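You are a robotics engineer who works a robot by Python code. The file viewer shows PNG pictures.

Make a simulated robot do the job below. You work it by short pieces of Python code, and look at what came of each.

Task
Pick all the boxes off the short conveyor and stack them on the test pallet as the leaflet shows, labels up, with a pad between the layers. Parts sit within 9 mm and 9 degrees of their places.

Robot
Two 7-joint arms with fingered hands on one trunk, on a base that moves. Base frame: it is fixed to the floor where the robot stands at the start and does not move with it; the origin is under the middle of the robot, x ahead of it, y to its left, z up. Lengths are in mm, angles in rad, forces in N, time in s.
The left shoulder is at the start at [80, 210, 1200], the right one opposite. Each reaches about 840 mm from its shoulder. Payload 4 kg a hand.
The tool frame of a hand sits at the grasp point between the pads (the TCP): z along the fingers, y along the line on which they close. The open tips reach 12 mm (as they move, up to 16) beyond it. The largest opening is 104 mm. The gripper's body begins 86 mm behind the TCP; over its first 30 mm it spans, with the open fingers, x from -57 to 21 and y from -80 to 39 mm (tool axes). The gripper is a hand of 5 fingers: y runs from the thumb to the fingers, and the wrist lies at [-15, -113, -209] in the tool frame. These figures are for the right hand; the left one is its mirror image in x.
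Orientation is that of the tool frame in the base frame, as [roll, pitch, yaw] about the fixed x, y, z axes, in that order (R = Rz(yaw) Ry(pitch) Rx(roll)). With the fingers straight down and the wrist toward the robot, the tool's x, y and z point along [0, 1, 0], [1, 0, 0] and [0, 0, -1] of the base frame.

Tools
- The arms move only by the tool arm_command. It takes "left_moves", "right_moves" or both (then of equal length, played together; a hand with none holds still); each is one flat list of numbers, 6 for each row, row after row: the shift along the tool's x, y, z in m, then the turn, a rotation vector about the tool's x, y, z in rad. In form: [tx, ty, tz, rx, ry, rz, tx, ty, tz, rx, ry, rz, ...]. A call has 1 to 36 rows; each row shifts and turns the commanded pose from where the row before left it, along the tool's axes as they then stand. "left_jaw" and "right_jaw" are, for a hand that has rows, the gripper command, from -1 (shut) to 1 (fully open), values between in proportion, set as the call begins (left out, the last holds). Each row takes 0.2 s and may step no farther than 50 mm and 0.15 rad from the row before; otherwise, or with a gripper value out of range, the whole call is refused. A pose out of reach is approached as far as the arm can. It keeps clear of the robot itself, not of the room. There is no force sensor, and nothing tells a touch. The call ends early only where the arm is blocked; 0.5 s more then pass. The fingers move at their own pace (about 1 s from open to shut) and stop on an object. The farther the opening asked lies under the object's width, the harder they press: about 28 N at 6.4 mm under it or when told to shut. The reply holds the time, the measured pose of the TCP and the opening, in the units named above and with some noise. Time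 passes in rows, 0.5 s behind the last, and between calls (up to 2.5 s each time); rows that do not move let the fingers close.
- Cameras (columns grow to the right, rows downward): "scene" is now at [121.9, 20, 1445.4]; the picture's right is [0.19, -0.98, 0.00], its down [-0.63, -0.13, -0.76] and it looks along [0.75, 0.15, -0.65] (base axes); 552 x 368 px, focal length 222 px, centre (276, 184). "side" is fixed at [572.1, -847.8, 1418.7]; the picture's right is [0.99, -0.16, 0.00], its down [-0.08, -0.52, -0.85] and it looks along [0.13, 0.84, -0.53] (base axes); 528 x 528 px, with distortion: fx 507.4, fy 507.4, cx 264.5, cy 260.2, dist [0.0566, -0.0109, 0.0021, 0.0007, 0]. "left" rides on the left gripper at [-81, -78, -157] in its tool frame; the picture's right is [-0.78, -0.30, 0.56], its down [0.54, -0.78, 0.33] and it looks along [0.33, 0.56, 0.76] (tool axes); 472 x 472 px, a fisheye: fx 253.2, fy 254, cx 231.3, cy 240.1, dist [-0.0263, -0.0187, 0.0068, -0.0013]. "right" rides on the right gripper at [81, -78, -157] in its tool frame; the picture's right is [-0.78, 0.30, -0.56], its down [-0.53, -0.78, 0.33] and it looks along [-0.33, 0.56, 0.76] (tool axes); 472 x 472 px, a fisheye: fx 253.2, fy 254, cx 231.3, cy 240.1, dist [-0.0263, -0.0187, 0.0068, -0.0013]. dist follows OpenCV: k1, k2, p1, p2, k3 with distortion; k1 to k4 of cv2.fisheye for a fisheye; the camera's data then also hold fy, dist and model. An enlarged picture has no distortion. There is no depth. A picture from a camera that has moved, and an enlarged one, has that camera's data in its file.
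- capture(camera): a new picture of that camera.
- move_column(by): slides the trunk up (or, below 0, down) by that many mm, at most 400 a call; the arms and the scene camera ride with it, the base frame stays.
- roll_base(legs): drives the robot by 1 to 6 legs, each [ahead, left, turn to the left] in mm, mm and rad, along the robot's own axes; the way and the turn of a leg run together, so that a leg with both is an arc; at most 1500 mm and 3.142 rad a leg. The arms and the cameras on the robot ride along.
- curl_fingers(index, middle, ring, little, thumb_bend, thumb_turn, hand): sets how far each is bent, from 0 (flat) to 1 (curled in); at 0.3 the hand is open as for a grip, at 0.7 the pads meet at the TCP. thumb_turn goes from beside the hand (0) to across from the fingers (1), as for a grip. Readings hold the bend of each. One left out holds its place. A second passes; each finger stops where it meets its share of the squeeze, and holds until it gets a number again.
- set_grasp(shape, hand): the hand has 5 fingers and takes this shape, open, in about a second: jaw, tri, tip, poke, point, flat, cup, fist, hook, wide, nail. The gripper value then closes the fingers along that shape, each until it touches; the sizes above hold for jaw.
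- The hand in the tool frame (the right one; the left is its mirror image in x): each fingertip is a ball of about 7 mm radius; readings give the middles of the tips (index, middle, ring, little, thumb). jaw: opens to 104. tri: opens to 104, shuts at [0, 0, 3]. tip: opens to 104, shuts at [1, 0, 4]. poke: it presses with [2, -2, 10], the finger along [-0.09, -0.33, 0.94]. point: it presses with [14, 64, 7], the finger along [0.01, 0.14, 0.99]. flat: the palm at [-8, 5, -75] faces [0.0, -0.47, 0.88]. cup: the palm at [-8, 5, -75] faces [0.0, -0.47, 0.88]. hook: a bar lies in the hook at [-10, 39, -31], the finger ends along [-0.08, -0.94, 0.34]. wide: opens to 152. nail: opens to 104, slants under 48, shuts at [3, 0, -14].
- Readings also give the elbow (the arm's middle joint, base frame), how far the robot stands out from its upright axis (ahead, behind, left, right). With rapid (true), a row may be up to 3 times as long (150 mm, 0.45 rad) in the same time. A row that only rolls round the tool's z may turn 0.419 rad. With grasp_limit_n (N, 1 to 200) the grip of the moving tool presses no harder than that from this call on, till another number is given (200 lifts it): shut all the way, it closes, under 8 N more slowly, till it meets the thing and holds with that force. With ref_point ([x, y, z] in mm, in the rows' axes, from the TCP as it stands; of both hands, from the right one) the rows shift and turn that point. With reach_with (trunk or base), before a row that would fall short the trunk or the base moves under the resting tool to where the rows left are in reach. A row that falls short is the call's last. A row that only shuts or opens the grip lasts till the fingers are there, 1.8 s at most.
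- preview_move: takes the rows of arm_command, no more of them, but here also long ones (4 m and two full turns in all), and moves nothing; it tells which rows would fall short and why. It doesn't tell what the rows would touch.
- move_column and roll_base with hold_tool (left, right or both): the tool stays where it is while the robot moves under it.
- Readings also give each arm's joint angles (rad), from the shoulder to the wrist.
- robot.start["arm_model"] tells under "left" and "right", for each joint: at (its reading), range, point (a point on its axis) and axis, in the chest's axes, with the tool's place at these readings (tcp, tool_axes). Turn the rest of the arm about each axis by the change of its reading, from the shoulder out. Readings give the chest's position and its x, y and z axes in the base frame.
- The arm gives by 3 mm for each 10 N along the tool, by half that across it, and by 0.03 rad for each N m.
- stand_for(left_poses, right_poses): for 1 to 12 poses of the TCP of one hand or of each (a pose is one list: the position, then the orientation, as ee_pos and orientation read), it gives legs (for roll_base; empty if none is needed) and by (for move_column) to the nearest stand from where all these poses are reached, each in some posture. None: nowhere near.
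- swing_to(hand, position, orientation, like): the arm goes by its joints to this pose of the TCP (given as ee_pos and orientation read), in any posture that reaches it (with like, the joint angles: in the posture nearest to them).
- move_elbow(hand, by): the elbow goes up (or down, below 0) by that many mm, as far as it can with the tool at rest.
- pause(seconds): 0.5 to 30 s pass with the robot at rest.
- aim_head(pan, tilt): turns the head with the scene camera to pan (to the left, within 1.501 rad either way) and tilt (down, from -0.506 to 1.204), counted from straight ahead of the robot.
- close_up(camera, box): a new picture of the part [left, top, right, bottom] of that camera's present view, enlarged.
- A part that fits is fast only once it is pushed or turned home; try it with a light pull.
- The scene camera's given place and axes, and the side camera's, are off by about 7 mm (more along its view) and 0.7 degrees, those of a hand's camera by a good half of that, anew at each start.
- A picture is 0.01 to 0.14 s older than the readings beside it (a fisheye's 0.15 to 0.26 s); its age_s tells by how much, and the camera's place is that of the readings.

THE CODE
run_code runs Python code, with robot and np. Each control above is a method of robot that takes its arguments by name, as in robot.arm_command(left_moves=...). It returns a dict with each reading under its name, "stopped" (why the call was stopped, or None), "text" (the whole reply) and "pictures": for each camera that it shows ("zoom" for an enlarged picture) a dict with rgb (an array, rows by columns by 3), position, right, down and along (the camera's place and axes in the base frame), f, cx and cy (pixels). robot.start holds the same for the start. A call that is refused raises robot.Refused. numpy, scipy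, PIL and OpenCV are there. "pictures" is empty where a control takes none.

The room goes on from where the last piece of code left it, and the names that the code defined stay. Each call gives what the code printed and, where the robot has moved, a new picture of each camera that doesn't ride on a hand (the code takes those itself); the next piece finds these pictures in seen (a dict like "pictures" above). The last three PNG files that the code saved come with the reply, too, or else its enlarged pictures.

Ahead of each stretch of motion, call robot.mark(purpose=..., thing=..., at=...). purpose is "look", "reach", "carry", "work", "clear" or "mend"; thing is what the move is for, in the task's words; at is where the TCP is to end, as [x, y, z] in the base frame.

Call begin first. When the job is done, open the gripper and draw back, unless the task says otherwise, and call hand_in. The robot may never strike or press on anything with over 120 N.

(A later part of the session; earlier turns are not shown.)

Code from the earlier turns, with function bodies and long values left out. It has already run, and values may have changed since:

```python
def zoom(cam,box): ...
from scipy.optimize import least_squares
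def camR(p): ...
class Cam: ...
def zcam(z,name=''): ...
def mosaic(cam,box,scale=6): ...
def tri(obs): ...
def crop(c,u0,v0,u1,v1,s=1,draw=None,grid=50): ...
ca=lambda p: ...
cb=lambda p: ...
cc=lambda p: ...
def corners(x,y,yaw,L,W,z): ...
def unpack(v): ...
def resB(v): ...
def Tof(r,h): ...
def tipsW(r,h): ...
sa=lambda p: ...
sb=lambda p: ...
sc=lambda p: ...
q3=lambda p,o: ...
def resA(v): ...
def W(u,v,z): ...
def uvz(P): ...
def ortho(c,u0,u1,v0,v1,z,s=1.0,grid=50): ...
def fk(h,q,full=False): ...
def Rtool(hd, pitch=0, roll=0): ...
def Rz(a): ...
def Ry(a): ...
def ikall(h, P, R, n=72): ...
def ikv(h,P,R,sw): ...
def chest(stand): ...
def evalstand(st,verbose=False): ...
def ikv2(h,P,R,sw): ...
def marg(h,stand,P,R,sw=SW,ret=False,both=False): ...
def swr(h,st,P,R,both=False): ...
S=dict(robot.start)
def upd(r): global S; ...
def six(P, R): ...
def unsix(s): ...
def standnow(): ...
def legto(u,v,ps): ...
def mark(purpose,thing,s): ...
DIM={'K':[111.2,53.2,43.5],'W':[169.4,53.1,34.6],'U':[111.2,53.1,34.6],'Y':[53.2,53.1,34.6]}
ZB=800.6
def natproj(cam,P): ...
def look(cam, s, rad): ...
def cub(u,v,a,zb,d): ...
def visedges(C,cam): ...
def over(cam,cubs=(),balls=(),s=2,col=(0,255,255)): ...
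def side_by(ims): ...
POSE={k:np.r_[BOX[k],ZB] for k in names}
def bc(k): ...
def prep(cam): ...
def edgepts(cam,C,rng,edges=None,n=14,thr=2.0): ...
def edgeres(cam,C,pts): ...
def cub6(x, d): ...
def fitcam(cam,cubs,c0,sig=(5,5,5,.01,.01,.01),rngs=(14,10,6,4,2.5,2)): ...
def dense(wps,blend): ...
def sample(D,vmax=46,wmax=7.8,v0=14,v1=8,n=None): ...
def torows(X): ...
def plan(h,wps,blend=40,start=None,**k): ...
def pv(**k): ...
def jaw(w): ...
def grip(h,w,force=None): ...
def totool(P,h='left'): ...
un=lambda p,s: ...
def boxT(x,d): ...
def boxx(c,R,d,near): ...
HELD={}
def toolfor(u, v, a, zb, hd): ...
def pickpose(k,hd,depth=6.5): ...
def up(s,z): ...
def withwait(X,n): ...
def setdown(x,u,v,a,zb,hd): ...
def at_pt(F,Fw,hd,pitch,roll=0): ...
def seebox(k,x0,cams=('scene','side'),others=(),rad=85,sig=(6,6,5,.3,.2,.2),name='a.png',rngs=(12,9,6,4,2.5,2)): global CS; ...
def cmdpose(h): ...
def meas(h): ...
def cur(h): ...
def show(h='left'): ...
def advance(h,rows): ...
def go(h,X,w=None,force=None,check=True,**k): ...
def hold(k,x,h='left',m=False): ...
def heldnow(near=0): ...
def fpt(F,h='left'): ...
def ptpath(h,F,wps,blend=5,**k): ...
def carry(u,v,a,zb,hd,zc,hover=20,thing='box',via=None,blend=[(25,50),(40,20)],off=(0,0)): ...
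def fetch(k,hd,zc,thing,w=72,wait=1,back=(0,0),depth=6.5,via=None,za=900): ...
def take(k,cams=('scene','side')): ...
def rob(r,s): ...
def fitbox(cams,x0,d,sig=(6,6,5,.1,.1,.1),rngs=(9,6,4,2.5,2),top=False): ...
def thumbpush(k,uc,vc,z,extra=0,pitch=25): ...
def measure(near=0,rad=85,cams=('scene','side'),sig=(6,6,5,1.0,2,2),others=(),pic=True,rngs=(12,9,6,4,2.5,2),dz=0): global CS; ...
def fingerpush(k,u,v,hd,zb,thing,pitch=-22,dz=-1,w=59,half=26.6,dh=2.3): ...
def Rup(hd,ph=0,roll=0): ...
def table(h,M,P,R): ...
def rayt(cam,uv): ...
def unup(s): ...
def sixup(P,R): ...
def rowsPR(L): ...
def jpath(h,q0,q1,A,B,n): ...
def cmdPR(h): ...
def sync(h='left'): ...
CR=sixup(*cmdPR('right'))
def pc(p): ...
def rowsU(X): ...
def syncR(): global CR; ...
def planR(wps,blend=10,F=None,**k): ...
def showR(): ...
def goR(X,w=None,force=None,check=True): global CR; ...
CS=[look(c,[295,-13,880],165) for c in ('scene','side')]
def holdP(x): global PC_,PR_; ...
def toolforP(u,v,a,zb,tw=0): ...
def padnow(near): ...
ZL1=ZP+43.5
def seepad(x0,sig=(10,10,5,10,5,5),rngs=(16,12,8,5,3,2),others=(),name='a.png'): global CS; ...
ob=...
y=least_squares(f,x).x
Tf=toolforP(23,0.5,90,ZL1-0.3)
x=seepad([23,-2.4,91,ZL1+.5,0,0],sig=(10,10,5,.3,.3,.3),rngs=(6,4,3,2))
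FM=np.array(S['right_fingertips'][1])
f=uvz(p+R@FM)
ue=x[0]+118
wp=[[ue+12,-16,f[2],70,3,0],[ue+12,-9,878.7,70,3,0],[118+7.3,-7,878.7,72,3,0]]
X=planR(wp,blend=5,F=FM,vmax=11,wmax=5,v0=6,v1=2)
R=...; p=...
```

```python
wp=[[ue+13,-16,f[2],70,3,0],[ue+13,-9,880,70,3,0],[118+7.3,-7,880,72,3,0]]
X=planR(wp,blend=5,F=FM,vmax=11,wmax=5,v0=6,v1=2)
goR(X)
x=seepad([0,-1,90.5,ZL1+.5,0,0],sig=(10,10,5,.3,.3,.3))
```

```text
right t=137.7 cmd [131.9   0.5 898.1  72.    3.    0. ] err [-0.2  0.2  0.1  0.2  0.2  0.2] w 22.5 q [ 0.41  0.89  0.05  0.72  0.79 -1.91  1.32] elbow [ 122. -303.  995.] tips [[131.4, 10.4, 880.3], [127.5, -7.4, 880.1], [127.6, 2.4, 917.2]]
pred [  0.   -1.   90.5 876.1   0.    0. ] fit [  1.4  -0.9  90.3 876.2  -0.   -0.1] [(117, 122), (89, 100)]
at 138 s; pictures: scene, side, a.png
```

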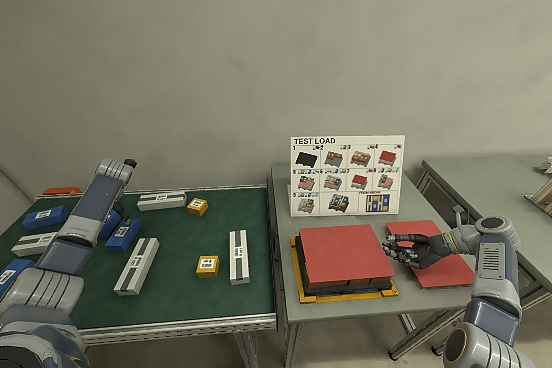

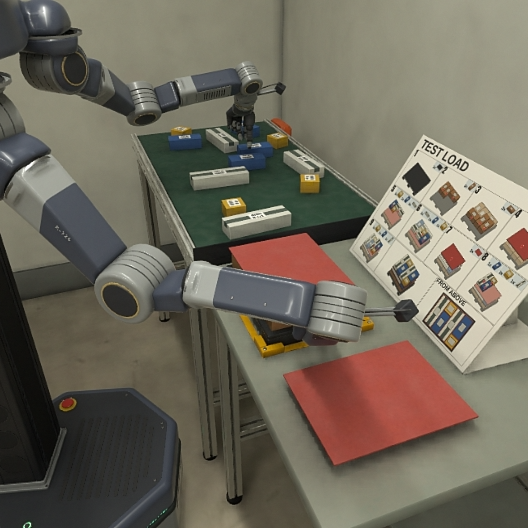

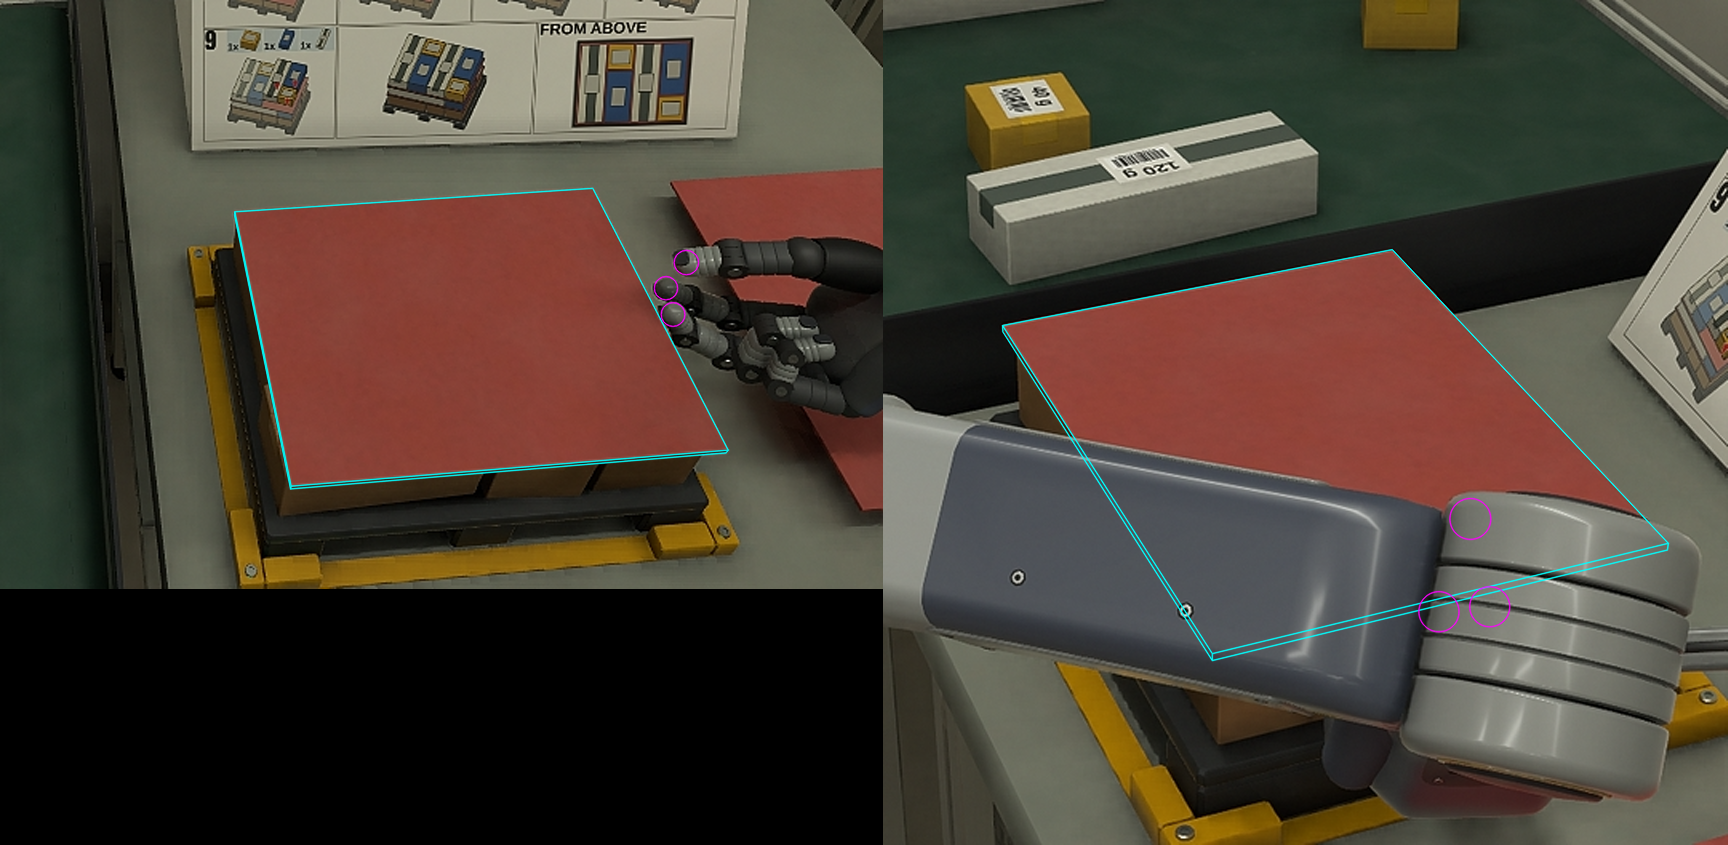

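```python
PADA=x.copy(); ZL2=879.2
syncR(); sync()
WAIT=np.array([290,-185,880,-9,15,0.])
XR=planR([[160,-8,903,68,3,0],[270,-150,905,5,10,0],WAIT],blend=[15,50],vmax=40,wmax=7,v0=12,v1=10); print(len(XR))
G=pickpose('U1',84); s=cur('left')
XL=plan('left',[up(G,860),G],blend=15,v1=10,n=len(XR)-1)
assert pv(left_moves=torows(XL),right_moves=rowsU(XR))
mark('reach','blue box',G)
r=upd(robot.arm_command(left_moves=torows(XL),right_moves=rowsU(XR),left_jaw=jaw(65))); advance('left',torows(XL)); CR=XR[-1].copy(); show(); showR()
def take(k,cams=('scene','side'),force=14):
    grip('left',0,force); sync()
    hold(k,np.r_[POSE[k],0,0]); x=measure(near=POSE[k][2],cams=cams,sig=(3,3,3,.3,.3,.3),rngs=(7,5,4,2.5,2)); x[3]=ZB; x[4:]=0; hold(k,x,m=True); print('in hand',HELD['c'].round(1))
take('U1')
```

```text
16
left t=141.7 cmd [-717.7  156.   828.7   84.4   -0.     0. ] err [ 1.6 -0.1 -0.1  0.1 -0.3 -0.1] w 65.3 q [ 0.99  1.04 -1.02  0.77  0.19 -1.44  1.46] elbow [-600. -173. 1038.]
right t=141.7 cmd [ 290. -185.  880.   -9.   15.    0.] err [0.4 2.1 0.2 0.  0.1 0. ] w 22.5 q [ 0.58  0.17  0.32  1.84  0.5  -1.62  2.24] elbow [   0. -449.  900.] tips [[299.4, -184.9, 862.0], [281.3, -183.8, 862.2], [292.0, -174.9, 897.9]]
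left t=143.2 cmd [-717.7  156.   828.7   84.4   -0.     0. ] err [ 1.4 -0.1 -0.2  0.1 -0.3 -0.1] w 46.5 q [ 0.99  1.04 -1.02  0.77  0.19 -1.44  1.46] elbow [-600. -173. 1038.]
[[-8.0, 31.1, 4.3], [8.8, 30.7, 3.9], [24.7, -6.5, -59.7], [36.6, -7.5, -66.3], [-0.6, -32.6, 3.4]] [0.52, 0.52, 0.98, 0.99, 0.52, 1.0]
pred [-716.2  155.8   -5.6  800.6    0.     0. ] fit [-716.9  155.6   -5.7  800.6    0.2   -0.1] [(84, 106), (81, 117)]
in hand [ 0.4  0.6 10.6]
at 143 s; pictures: scene, side, a.png
```

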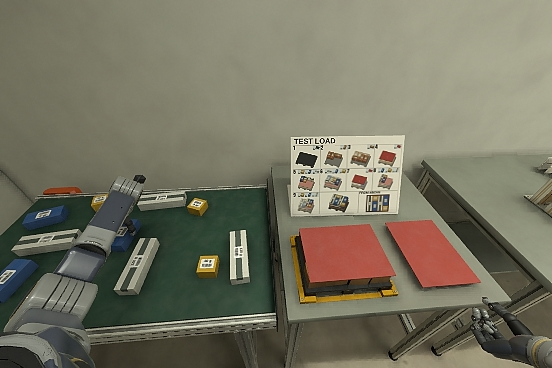

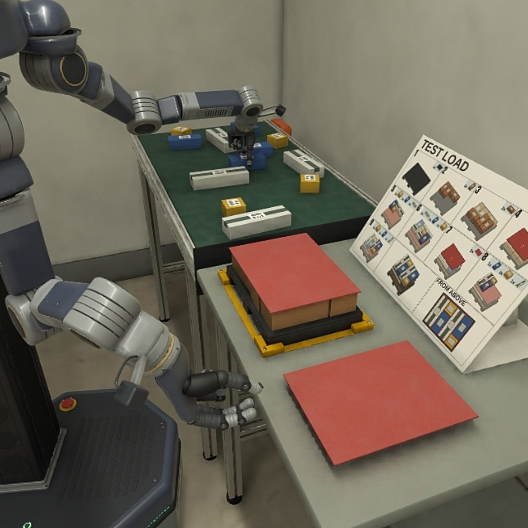

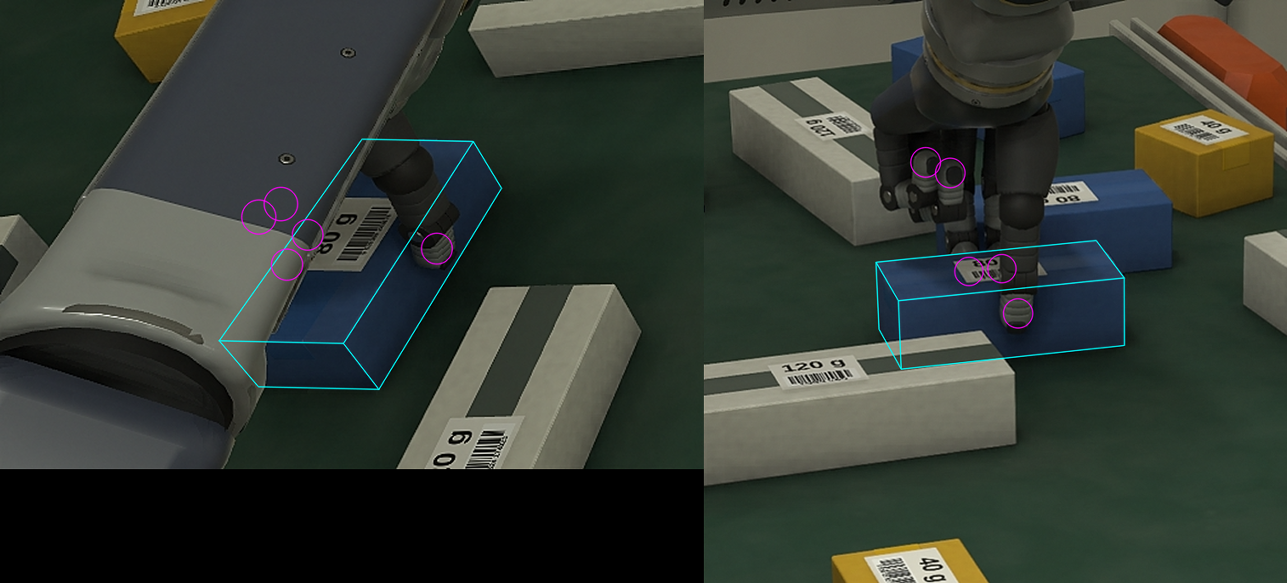

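```python
def carry(u,v,a,zb,hd,zc,hover=20,thing='box',via=None,blend=[(25,50),(40,20)],off=(0,0),z1=None):
    sync(); T=toolfor(u+off[0],v+off[1],a,zb+hover,hd); s=cur('left')
    wps=[up(s,z1 or zc)]+(via or [])+[up(T,zc),T]
    bl=[blend[0]]+[60]*len(via or [])+[blend[1]]
    X=plan('left',wps,blend=bl,v1=10); print(len(X)-1,'rows')
    mark('carry',thing,toolfor(u,v,a,zb,hd)); go('left',X)
def fetch(k,hd,zc,thing,w=72,wait=1,back=(0,0),depth=6.5,via=None,za=900):
    sync(); G=pickpose(k,hd,depth); s=cur('left')
    s1=up(s,zc); s1[:2]+=back
    wps=[s1]+(via or [])+[up(G,za),G]
    X=plan('left',wps,blend=[(15,50)]+[60]*len(via or [])+[(40,22)],v1=10,v0=14); X=withwait(X,wait); print(len(X)-1,'rows')
    mark('reach',thing,G); go('left',X,w=w)
carry(-87,29,0,ZL2,-90,950,thing='blue box',hover=18,z1=910)
x=measure(near=0,dz=-.5)
```

```text
27 rows
left t=149.8 cmd [-87.5  28.6 925.1 -89.7  -0.3  -0.1] err [ 0.1  0.6  1.8  0.2 -0.1  0.2] w 46.2 q [ 0.38  1.15 -1.21  1.28  1.37 -1.2  -0.53] elbow [-464.  -88. 1071.]
pred [ -87.    29.  -180.   896.7   -0.     0. ] fit [ -88.9   28.5 -180.1  898.6   -0.9    0.7] [(100, 124), (154, 174)]
at 150 s; pictures: scene, side, a.png
```

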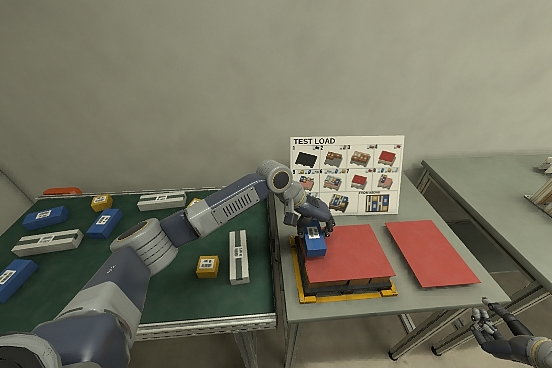

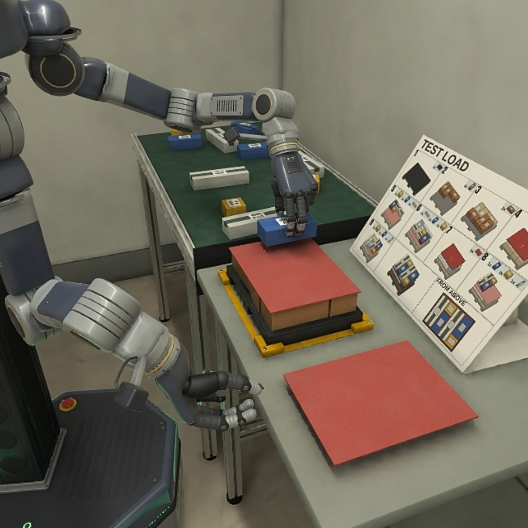

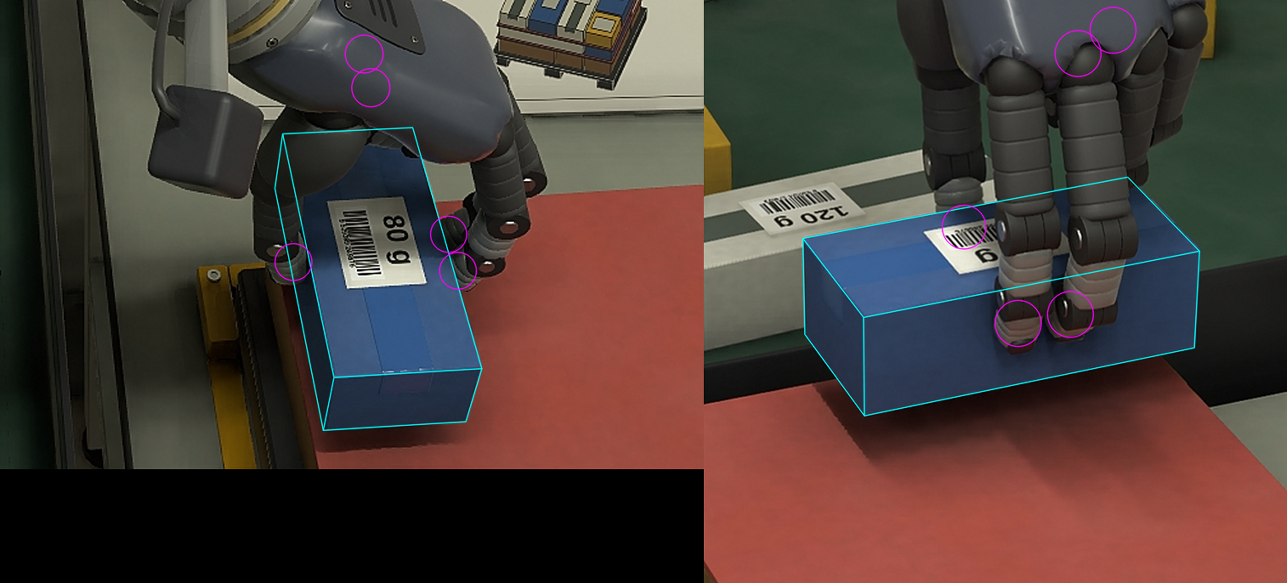

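```python
x[4:]*=.5
T=setdown(x,-87,29,0,ZL2,-90)
fetch('Y2',-23,945,'yellow box',w=72,wait=2)
take('Y2')
x=seebox('U1',[-87,29,0,ZL2],name='b.png')
carry(-29,0,90,ZL2,0,965,thing='yellow box',hover=20,z1=915,off=(7,0))
x=measure(near=90,dz=-.3,others=['U1'],rad=70)
```

```text
left t=150.8 cmd [-85.8  29.2 905.4 -89.7   0.2  -0.4] err [ 0.3 -0.8  1.8  0.2 -0.2 -0. ] w 46.5 q [ 0.37  1.11 -1.22  1.25  1.36 -1.17 -0.56] elbow [-465.  -94. 1062.]
18 rows
left t=156.5 cmd [-485.4  272.9  828.7  -22.8   -0.     0. ] err [ 0.1  0.9 -0.8  0.1  0.1  0. ] w 73.4 q [ 0.77  1.13 -1.04  0.56  1.22 -0.86 -0.53] elbow [-560. -129. 1063.]
left t=158.2 cmd [-485.4  272.9  828.7  -22.8   -0.     0. ] err [-0.1  0.8 -0.8  0.1  0.1  0. ] w 46.7 q [ 0.77  1.13 -1.04  0.56  1.22 -0.86 -0.53] elbow [-560. -129. 1063.]
[[-8.4, 29.3, 3.6], [8.7, 29.8, 4.0], [24.9, -7.0, -60.4], [35.2, -8.3, -66.2], [-0.4, -34.3, 3.3]] [0.53, 0.53, 0.98, 0.99, 0.52, 1.0]
pred [-486.   271.5   67.2  800.6    0.     0. ] fit [-486.7  271.9   67.2  800.5   -0.    -0.1] [(63, 73), (58, 88)]
in hand [ 0.4 -2.1 10. ]
U1 [-87.1  28.1   0.2 879.4  -0.    0. ] [(95, 141), (117, 147)]
17 rows
left t=162.5 cmd [-21.6   2.1 926.5   0.1   0.1  -0. ] err [-1.1 -0.5  0.9 -0.4 -0.4 -0.1] w 46.4 q [-0.11  1.19 -1.26  1.28  0.46 -1.7   1.48] elbow [-335.  -93. 1080.]
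pred [-22.    0.   90.  898.9   0.    0. ] fit [-21.6  -0.6  89.8 898.9   0.4  -1.6] [(44, 55), (122, 131)]
at 163 s; pictures: scene, side, b.png, a.png
```

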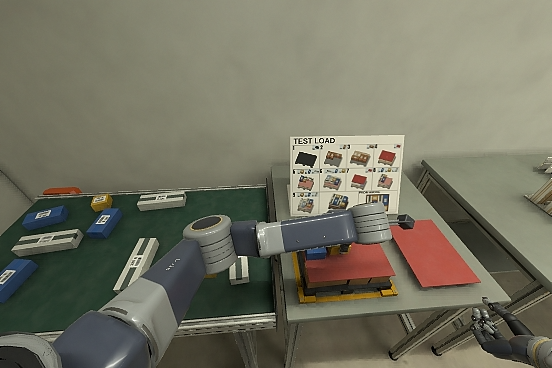

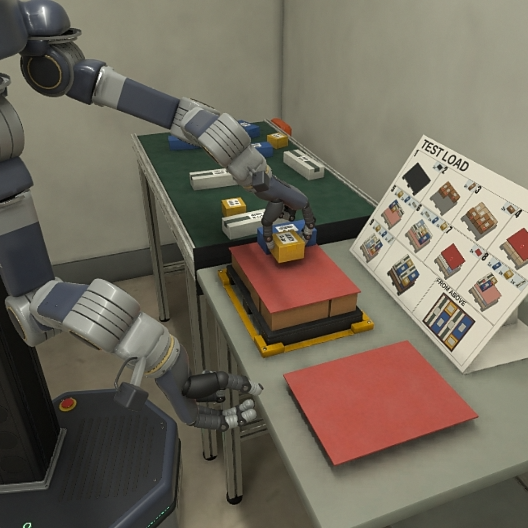

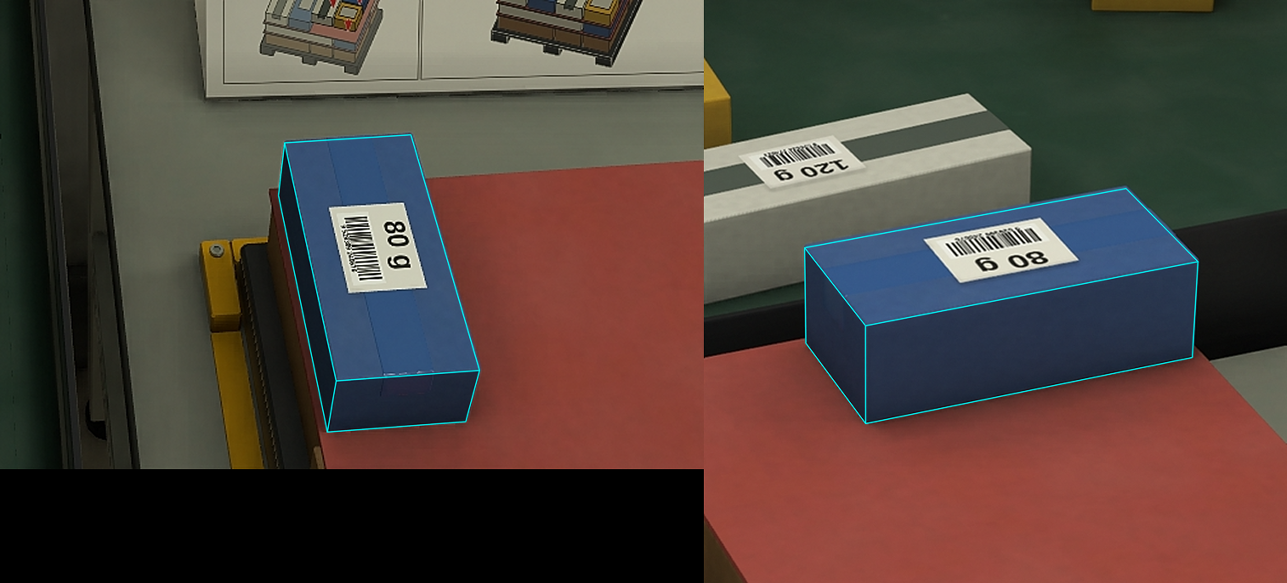

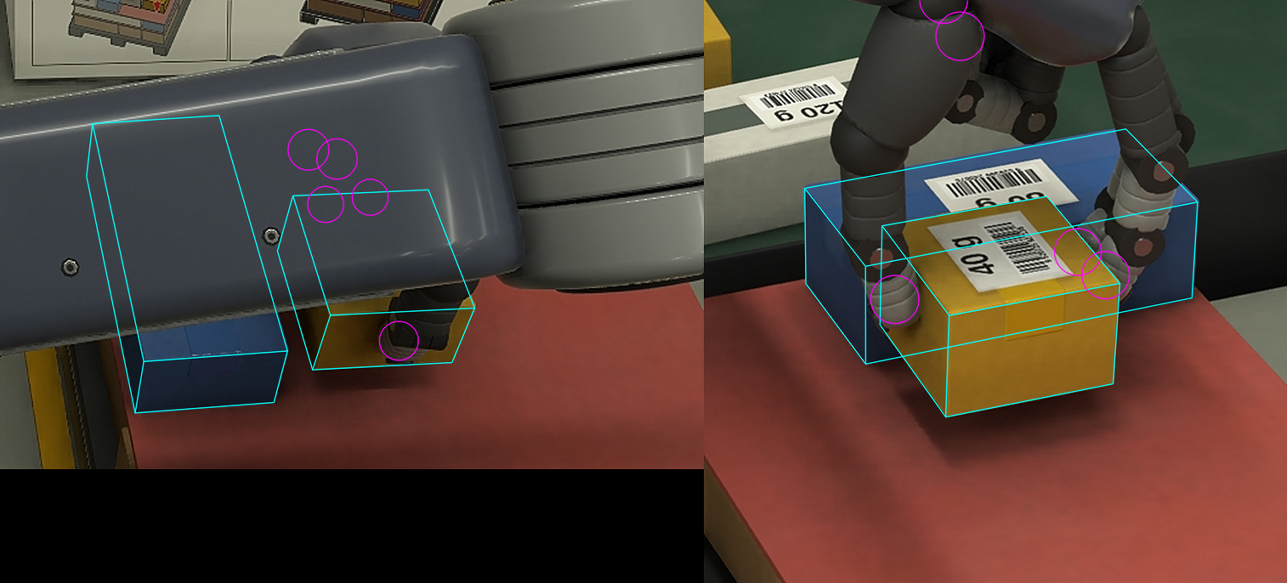

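```python
x[4:]*=.5
T=setdown(x,-29,0,90,ZL2,0)
fetch('W2',87,965,'white box',w=72,wait=2)
take('W2')
x=seebox('Y2',[-29,0,90,ZL2],name='b.png',others=['U1'],rad=70)
carry(29,58,90,ZL2,0,968,thing='white box',hover=20,z1=925,off=(7,7))
x=measure(near=90,dz=-.7,others=['U1','Y2'],rad=110)
```

```text
left t=163.7 cmd [-29.2   2.6 906.5   0.3   0.4  -0.8] err [ 0.1  0.2  2.1 -0.   0.   0.3] w 46.4 q [-0.08  1.15 -1.3   1.3   0.43 -1.66  1.51] elbow [-343.  -96. 1070.]
21 rows
left t=169.8 cmd [-622.5   36.1  828.7   87.5   -0.     0. ] err [-0.8  1.1 -0.6  0.1  0.2  0.3] w 72.6 q [ 1.26  1.37 -1.95  1.49  0.84 -1.56  2.22] elbow [-676. -205. 1148.]
left t=171.3 cmd [-622.5   36.1  828.7   87.5   -0.     0. ] err [-0.5  1.1 -0.9  0.1  0.1  0.3] w 48.1 q [ 1.26  1.37 -1.95  1.49  0.85 -1.56  2.22] elbow [-678. -206. 1145.]
[[-7.8, 31.0, 3.7], [9.2, 30.0, 4.4], [24.8, -6.9, -58.2], [36.3, -8.1, -63.8], [0.3, -33.6, 3.2]] [0.52, 0.52, 0.97, 0.98, 0.52, 1.0]
pred [-621.    36.    -2.5  800.6    0.     0. ] fit [-621.7   35.8   -2.3  800.4    0.3   -0.1] [(117, 133), (139, 163)]
in hand [ 1.2 -1.3  9.9]
Y2 [-29.    0.6  90.3 879.4   0.    0. ] [(61, 92), (94, 108)]
20 rows
left t=176.6 cmd [ 37.3  66.3 926.4  -0.1   0.1   0.3] err [ 1.   0.  -1.2  0.1 -0.3  0.1] w 46.0 q [-0.31  1.5  -1.69  0.75  0.96 -1.33  1.47] elbow [-267.  -95. 1180.]
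pred [ 36.   65.  -90.  898.5  -0.    0. ] fit [ 38.2  64.7 -89.9 897.6  -0.3  -0.7] [(101, 139), (164, 183)]
at 177 s; pictures: scene, side, b.png, a.png
```

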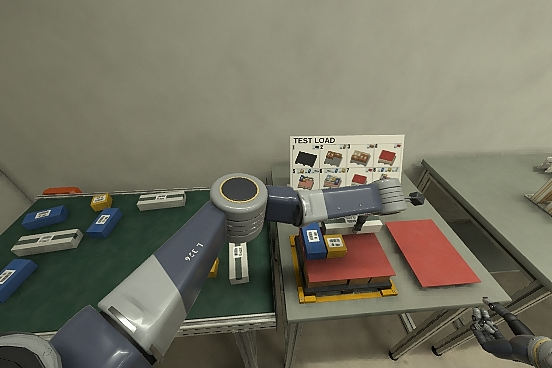

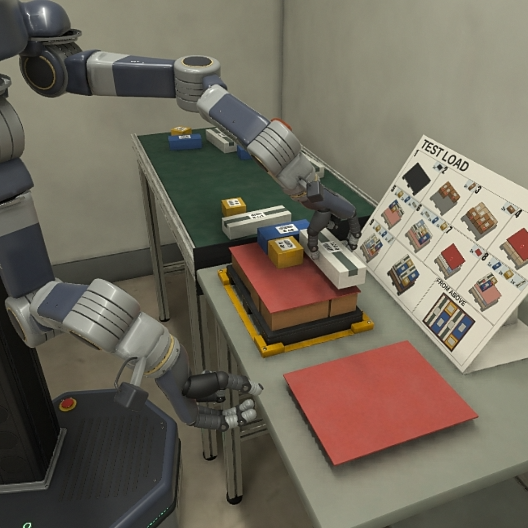

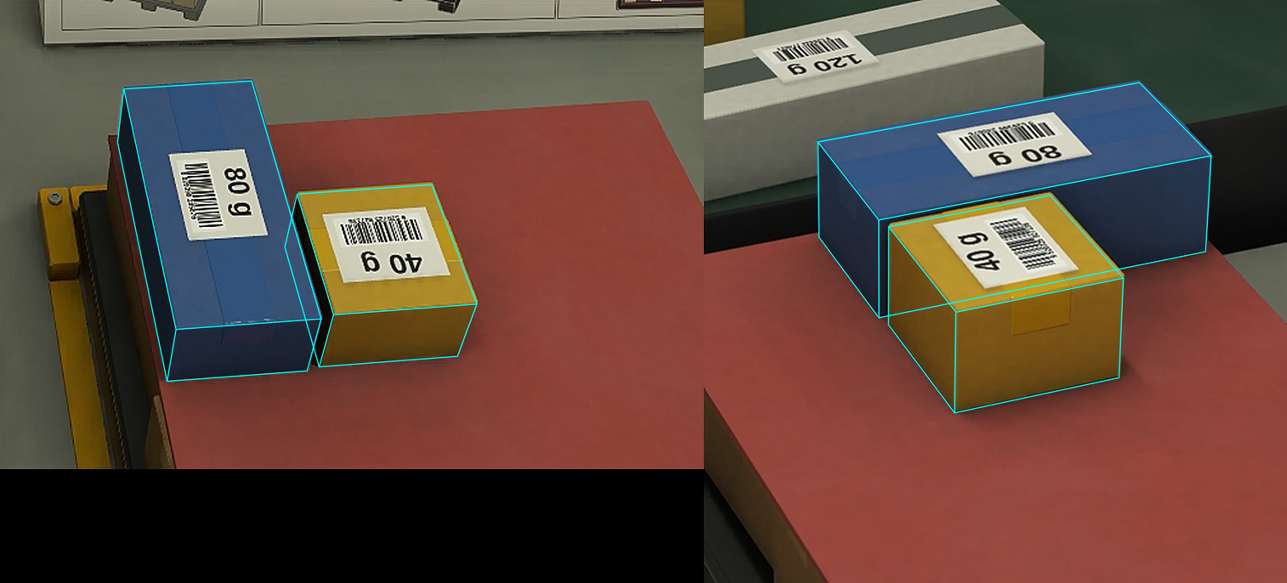

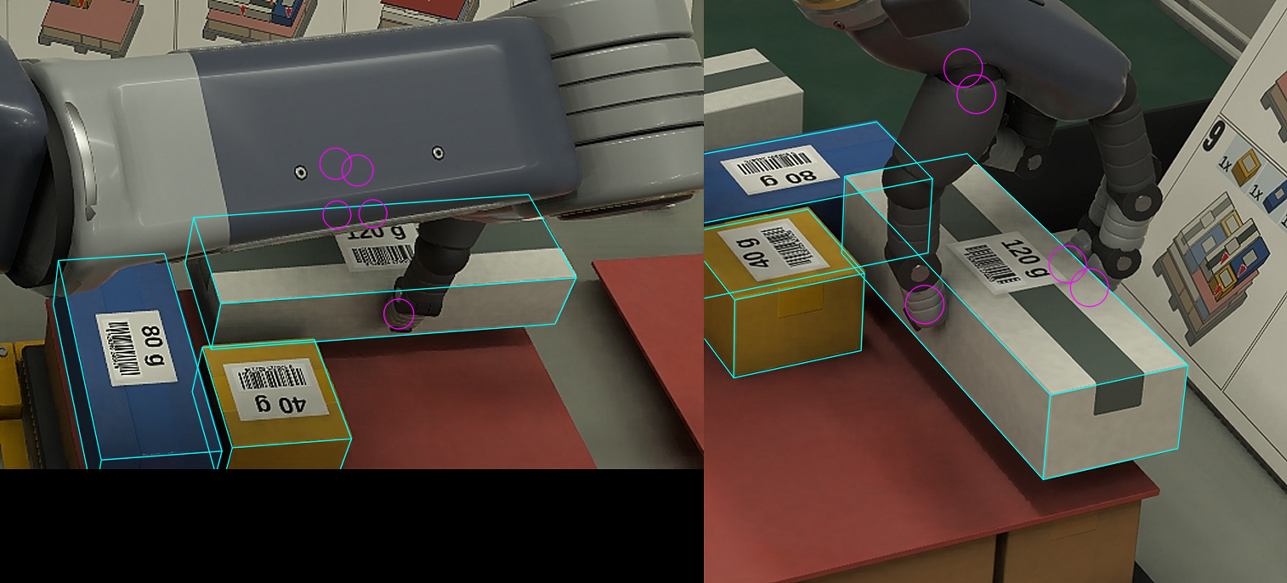

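```python
x[4:]*=.5
T=setdown(x,29,58.3,90,ZL2,0)
fetch('Y1',-93,965,'yellow box',w=66,wait=2,za=910,via=[[-200,30,965,-60,0,0]])
take('Y1')
x=seebox('W2',[29,58.3,90,ZL2],name='b.png',others=['U1','Y2'],rad=110)
carry(48.5,0,90,ZL2,-90,968,thing='yellow box',hover=20,z1=940,off=(3,-6))
x=measure(near=90,dz=-.3,others=['W2','Y2'],rad=70)
```

```text
left t=177.7 cmd [ 28.1  59.8 907.8  -0.2   0.2   0.7] err [ 0.   0.3 -0.1  0.1 -0.1  0.2] w 46.0 q [-0.28  1.48 -1.74  0.82  0.96 -1.32  1.53] elbow [-280.  -94. 1176.]
Traceback (most recent call last):
  File "code61", line 3, in <module>
    fetch('Y1',-93,965,'yellow box',w=66,wait=2,za=910,via=[[-200,30,965,-60,0,0]])
    ~~~~~^^^^^^^^^^^^^^^^^^^^^^^^^^^^^^^^^^^^^^^^^^^^^^^^^^^^^^^^^^^^^^^^^^^^^^^^^^
  File "code58", line 11, in fetch
    X=plan('left',wps,blend=[(15,50)]+[60]*len(via or [])+[(40,22)],v1=10,v0=14); X=withwait(X,wait); print(len(X)-1,'rows')
  File "code22", line 80, in plan
    return sample(dense([s]+wps,blend),**k)
                  ~~~~~^^^^^^^^^^^^^^^
  File "code22", line 59, in dense
    a,b,c=wps[i-1:i+2]; r=blend[i-1] if np.ndim(blend) else blend
                                        ~~~~~~~^^^^^^^
ValueError: setting an array element with a sequence. The requested array has an inhomogeneous shape after 1 dimensions. The detected shape was (3,) + inhomogeneous part.
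at 178 s; pictures: scene, side
```

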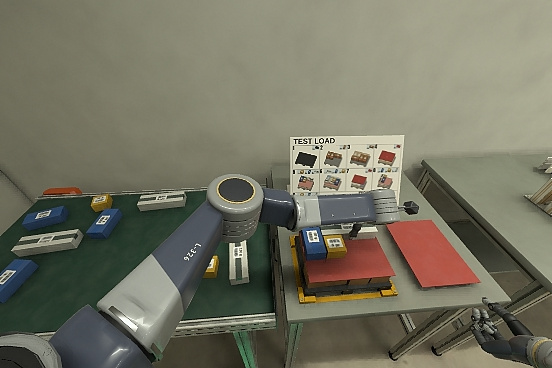

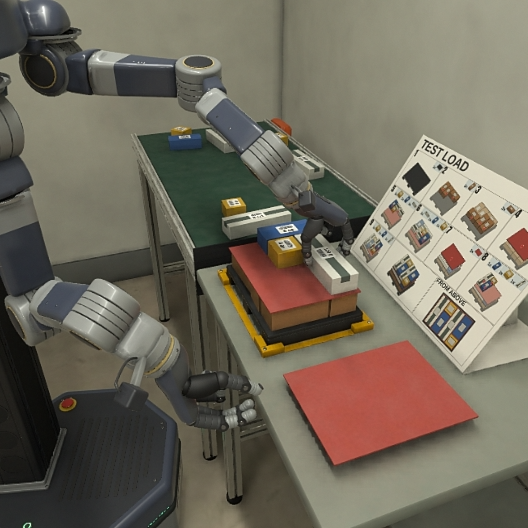

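```python
def dense(wps,blend):
    wps=[np.array(w,float) for w in wps]; pts=[wps[0]]
    ln=lambda a,b:max(np.linalg.norm((b-a)[:3]),np.linalg.norm((b-a)[3:])*5.8,1e-6)
    for i in range(1,len(wps)-1):
        a,b,c=wps[i-1:i+2]; r=blend[i-1] if isinstance(blend,list) else blend
        r1,r2=(r if isinstance(r,tuple) else (r,r))
        p=b+(a-b)*min(r1/ln(a,b),.5 if i>1 else .95); q=b+(c-b)*min(r2/ln(b,c),.5 if i<len(wps)-2 else .95)
        pts+=list(np.linspace(pts[-1],p,40)[1:])+[(1-t)**2*p+2*t*(1-t)*b+t*t*q for t in np.linspace(0,1,30)[1:]]
    pts+=list(np.linspace(pts[-1],wps[-1],40)[1:]); return np.array(pts)
fetch('Y1',-93,965,'yellow box',w=66,wait=2,za=915)
take('Y1')
x=seebox('W2',[29,58.3,90,ZL2],name='b.png',others=['U1','Y2'],rad=110)
carry(48.5,0,90,ZL2,-90,968,thing='yellow box',hover=20,z1=940,off=(3,-6))
x=measure(near=90,dz=-.3,others=['W2','Y2'],rad=70)
```

```text
31 rows
left t=185.8 cmd [-406.3   10.3  828.7 -182.6   -0.     0. ] err [-1.  -1.1  0.  -0.1  0.1 -0.1] w 66.1 q [ 0.73  1.34 -1.83  1.02  1.84 -1.79 -2.6 ] elbow [-566. -101. 1137.]
left t=187.3 cmd [-406.3   10.3  828.7 -182.6   -0.     0. ] err [-0.9 -1.2  0.  -0.1  0.3 -0.1] w 46.6 q [ 0.73  1.34 -1.83  1.02  1.84 -1.79 -2.6 ] elbow [-566. -101. 1137.]
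[[-8.3, 30.4, 4.0], [9.0, 30.0, 3.4], [25.1, -6.7, -59.2], [36.0, -6.6, -66.9], [0.6, -32.6, 3.1]] [0.52, 0.52, 0.98, 0.99, 0.53, 1.0]
pred [-406.3   11.8   87.4  800.6    0.     0. ] fit [-406.6   10.8   86.8  800.6    0.    -0. ] [(44, 68), (60, 85)]
in hand [ 0.5 -1.9 10.8]
W2 [ 27.1  58.   89.8 879.5  -0.1  -0. ] [(97, 141), (116, 184)]
16 rows
PREVIEW [('left hand would fall short', 'row 12, 13, 14, 16 (row 12: joint 4, 6 at its end (1 is at the shoulder); short by 43.0 mm and 0.0 rad; no clear posture reaches the last pose from here; it does with the base 200.0 mm ahead and 0.0 to the left; it does with the tool turned by [-0.279, -0.436, 0.0] rad about the base axes; with reach_with the robot looks for a place from which the rows are in reach)')]
Traceback (most recent call last):
  File "code62", line 13, in <module>
    carry(48.5,0,90,ZL2,-90,968,thing='yellow box',hover=20,z1=940,off=(3,-6))
    ~~~~~^^^^^^^^^^^^^^^^^^^^^^^^^^^^^^^^^^^^^^^^^^^^^^^^^^^^^^^^^^^^^^^^^^^^^
  File "code58", line 6, in carry
    mark('carry',thing,toolfor(u,v,a,zb,hd)); go('left',X)
                                              ~~^^^^^^^^^^
  File "code33", line 13, in go
    if check and not pv(**{h+'_moves':rows}): raise Exception('preview short')
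                                              ^^^^^^^^^^^^^^^^^^^^^^^^^^^^^^^^
Exception: preview short
at 187 s; pictures: scene, side, a.png, b.png
```

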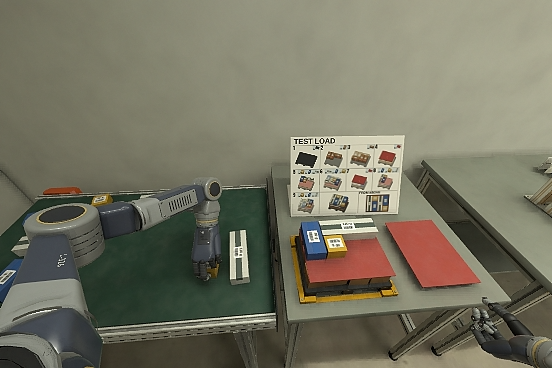

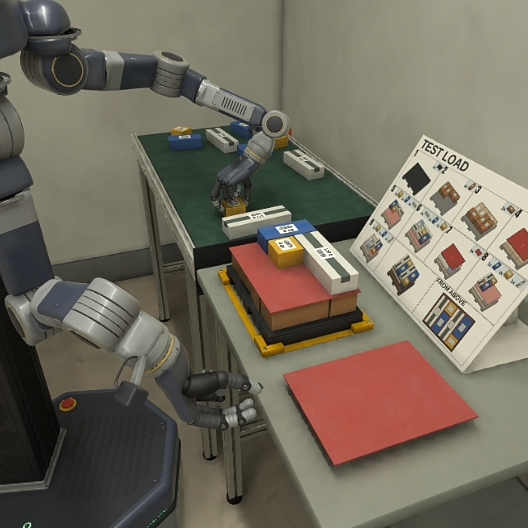

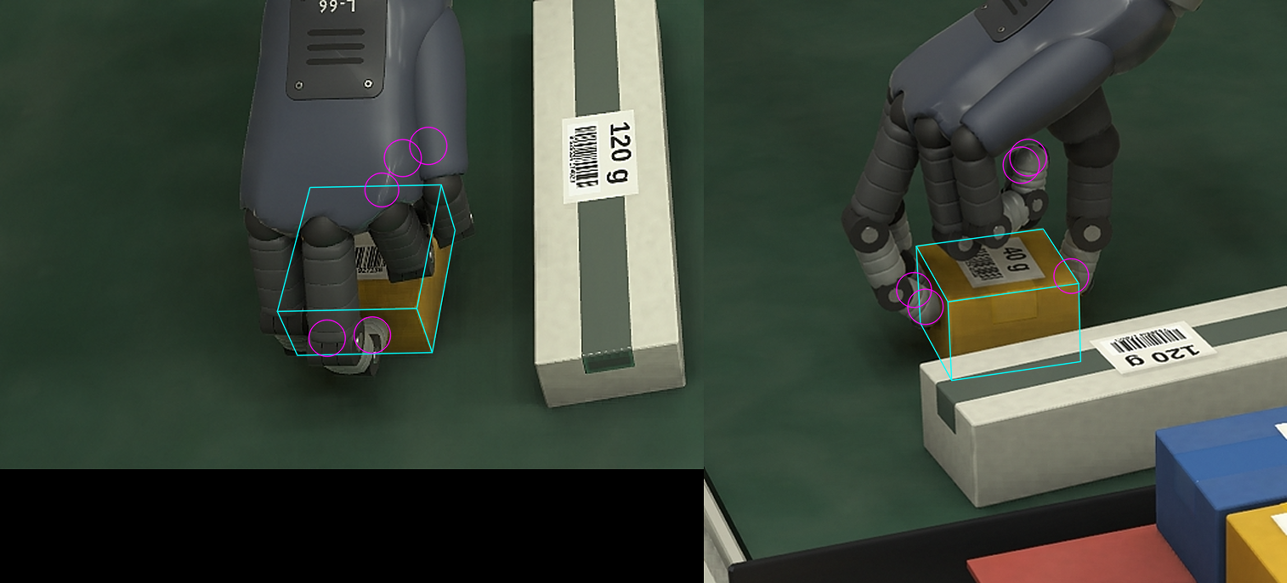

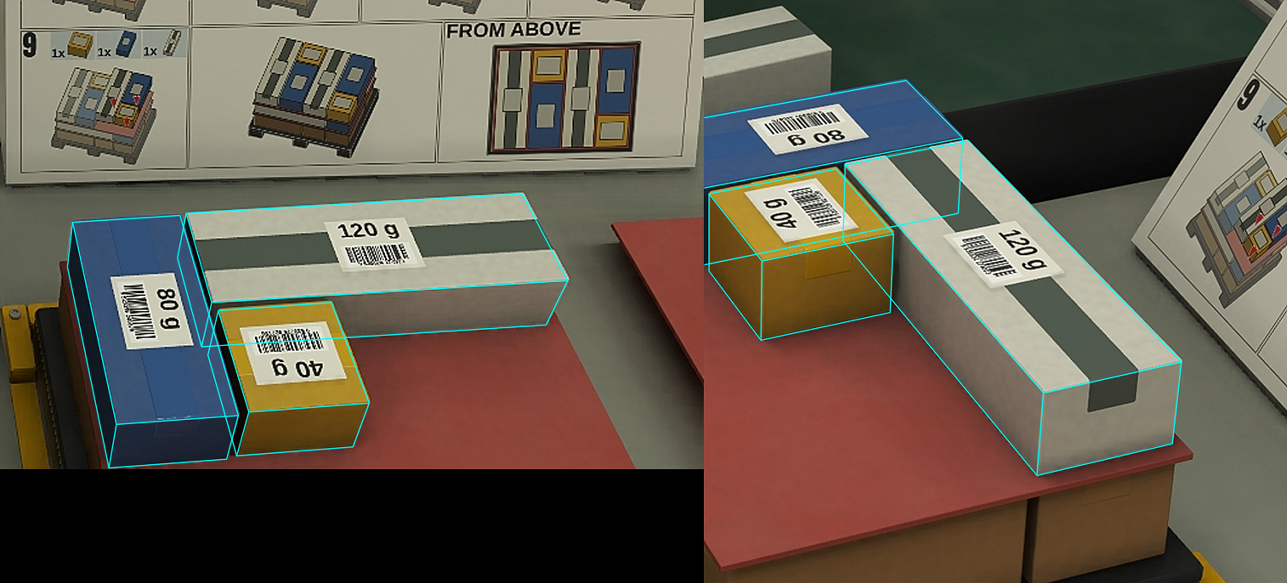

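```python
POSE['Y1']=np.array([-406.6,10.8,86.8,ZB])
def pickpose(k,hd,depth=6.5):
    u,v,a,z=POSE[k]; m=90 if k[0]=='Y' else 180; h=a+90+m*np.round((hd-a-90)/m)
    d=1.5; return np.array([u-d*np.sin(np.radians(h)),v+d*np.cos(np.radians(h)),z+DIM[k[0]][2]-depth,h,0,0])
sync(); G=pickpose('Y1',-93); s=cur('left'); print(G)
X=withwait(plan('left',[up(s,866),up(G,866),G],blend=[(10,60),(60,10)],vmax=30,v0=12,v1=8),2); print(len(X))
mark('mend','yellow box',G); go('left',X,w=66)
take('Y1')
carry(48.5,0,90,ZL2,-90,968,thing='yellow box',hover=20,z1=940,off=(3,-6))
x=measure(near=90,dz=-.3,others=['W2','Y2'],rad=70)
```

```text
[-405.102   10.716  828.7    -93.2      0.       0.   ]
19
left t=192.2 cmd [-405.1   10.7  828.7  -93.2   -0.     0. ] err [-1.3  0.5 -0.3  0.2 -0.1 -0.2] w 67.5 q [ 1.28  1.25 -1.79  1.41  1.94 -1.1  -1.37] elbow [-672. -216. 1111.]
left t=193.5 cmd [-405.1   10.7  828.7  -93.2   -0.     0. ] err [-1.6  0.7 -0.4  0.2 -0.1 -0.2] w 48.9 q [ 1.28  1.25 -1.79  1.41  1.94 -1.1  -1.38] elbow [-672. -216. 1111.]
[[-8.5, 30.1, 4.3], [8.1, 30.1, 4.6], [25.4, -7.0, -57.1], [36.2, -8.1, -63.2], [0.5, -33.3, 3.2]] [0.52, 0.52, 0.96, 0.97, 0.5, 1.0]
pred [-406.6   10.8   86.8  800.6    0.     0. ] fit [-408.9   10.9   87.1  800.7    0.     0. ] [(69, 88), (62, 89)]
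in hand [-0.6 -2.1 10.4]
16 rows
left t=197.9 cmd [ 53.7  -5.4 926.9 -90.1  -0.1  -0.2] err [-1.2  0.8 -0.4 -0.  -0.2 -0.1] w 45.8 q [-0.03  1.51 -1.7   0.94  1.86 -0.83 -0.44] elbow [-348.  -63. 1183.]
pred [ 51.5  -6.   90.  898.9   0.   -0. ] fit [ 51.4  -5.   89.7 899.2  -0.6  -0.7] [(69, 93), (99, 136)]
at 198 s; pictures: scene, side, a.png
```

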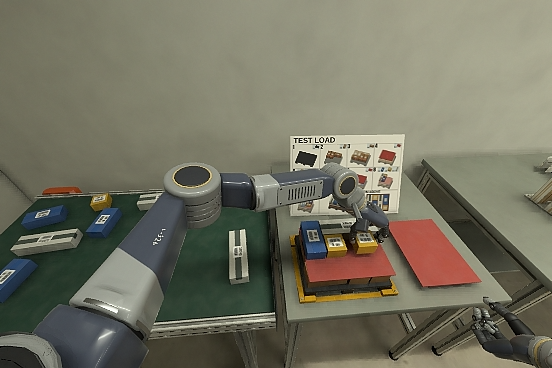

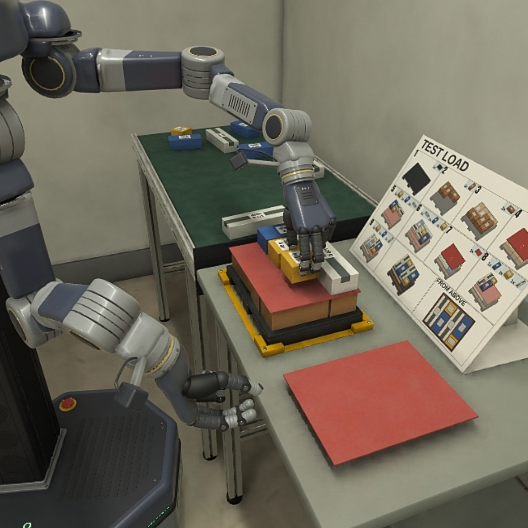

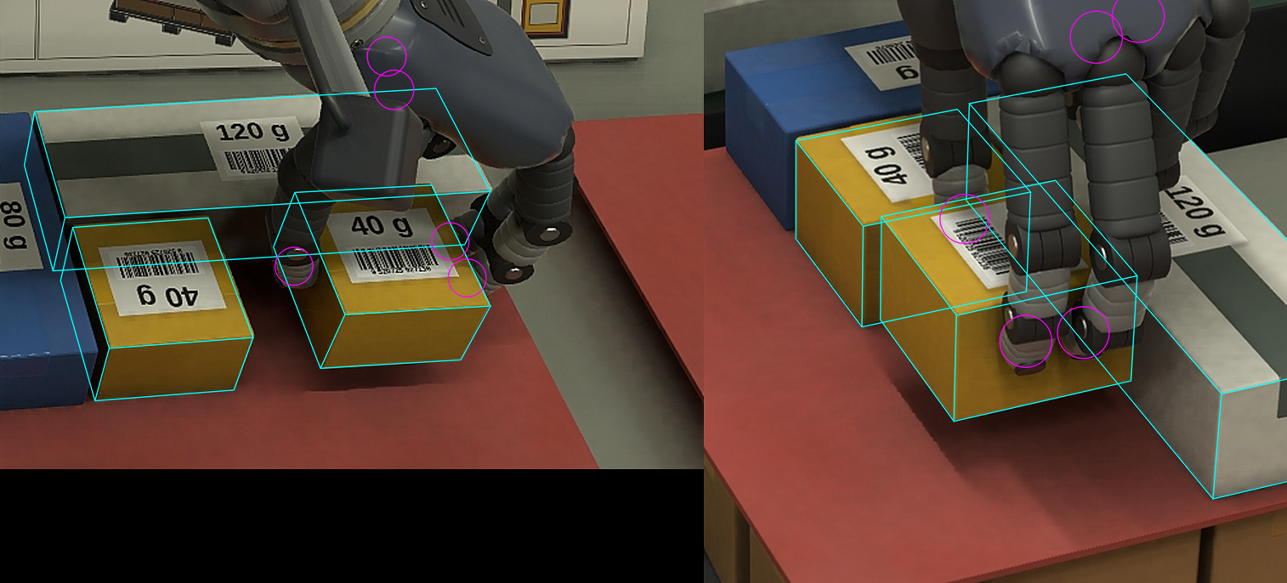

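```python
x[4:]*=.5
T=setdown(x,48.5,-0.3,90,ZL2,-90)
sync(); fingerpush('Y1',29,-0.3,-90,ZL2,'yellow box',dz=-1)
x=seebox('Y1',[29,0,90,ZL2],others=['W2','Y2'],rad=70)
```

```text
left t=199.0 cmd [ 50.7  -0.6 906.6 -89.8   0.2  -0.5] err [-0.4  0.6  1.6  0.2 -0.2  0.1] w 46.2 q [-0.02  1.46 -1.7   0.92  1.85 -0.8  -0.46] elbow [-350.  -63. 1170.]
left t=202.3 cmd [ 29.7  -1.6 918.9 -87.7 -22.   -0. ] err [ 0.8  0.4 -0.4  0.   0.2 -0.1] w 59.5 q [-0.27  1.56 -1.8   0.61  1.86 -1.19 -0.4 ] elbow [-282.  -93. 1202.]
Y1 [ 28.3  -0.2  93.3 879.4  -0.    0. ] [(49, 94), (83, 120)]
at 202 s; pictures: scene, side, a.png
```

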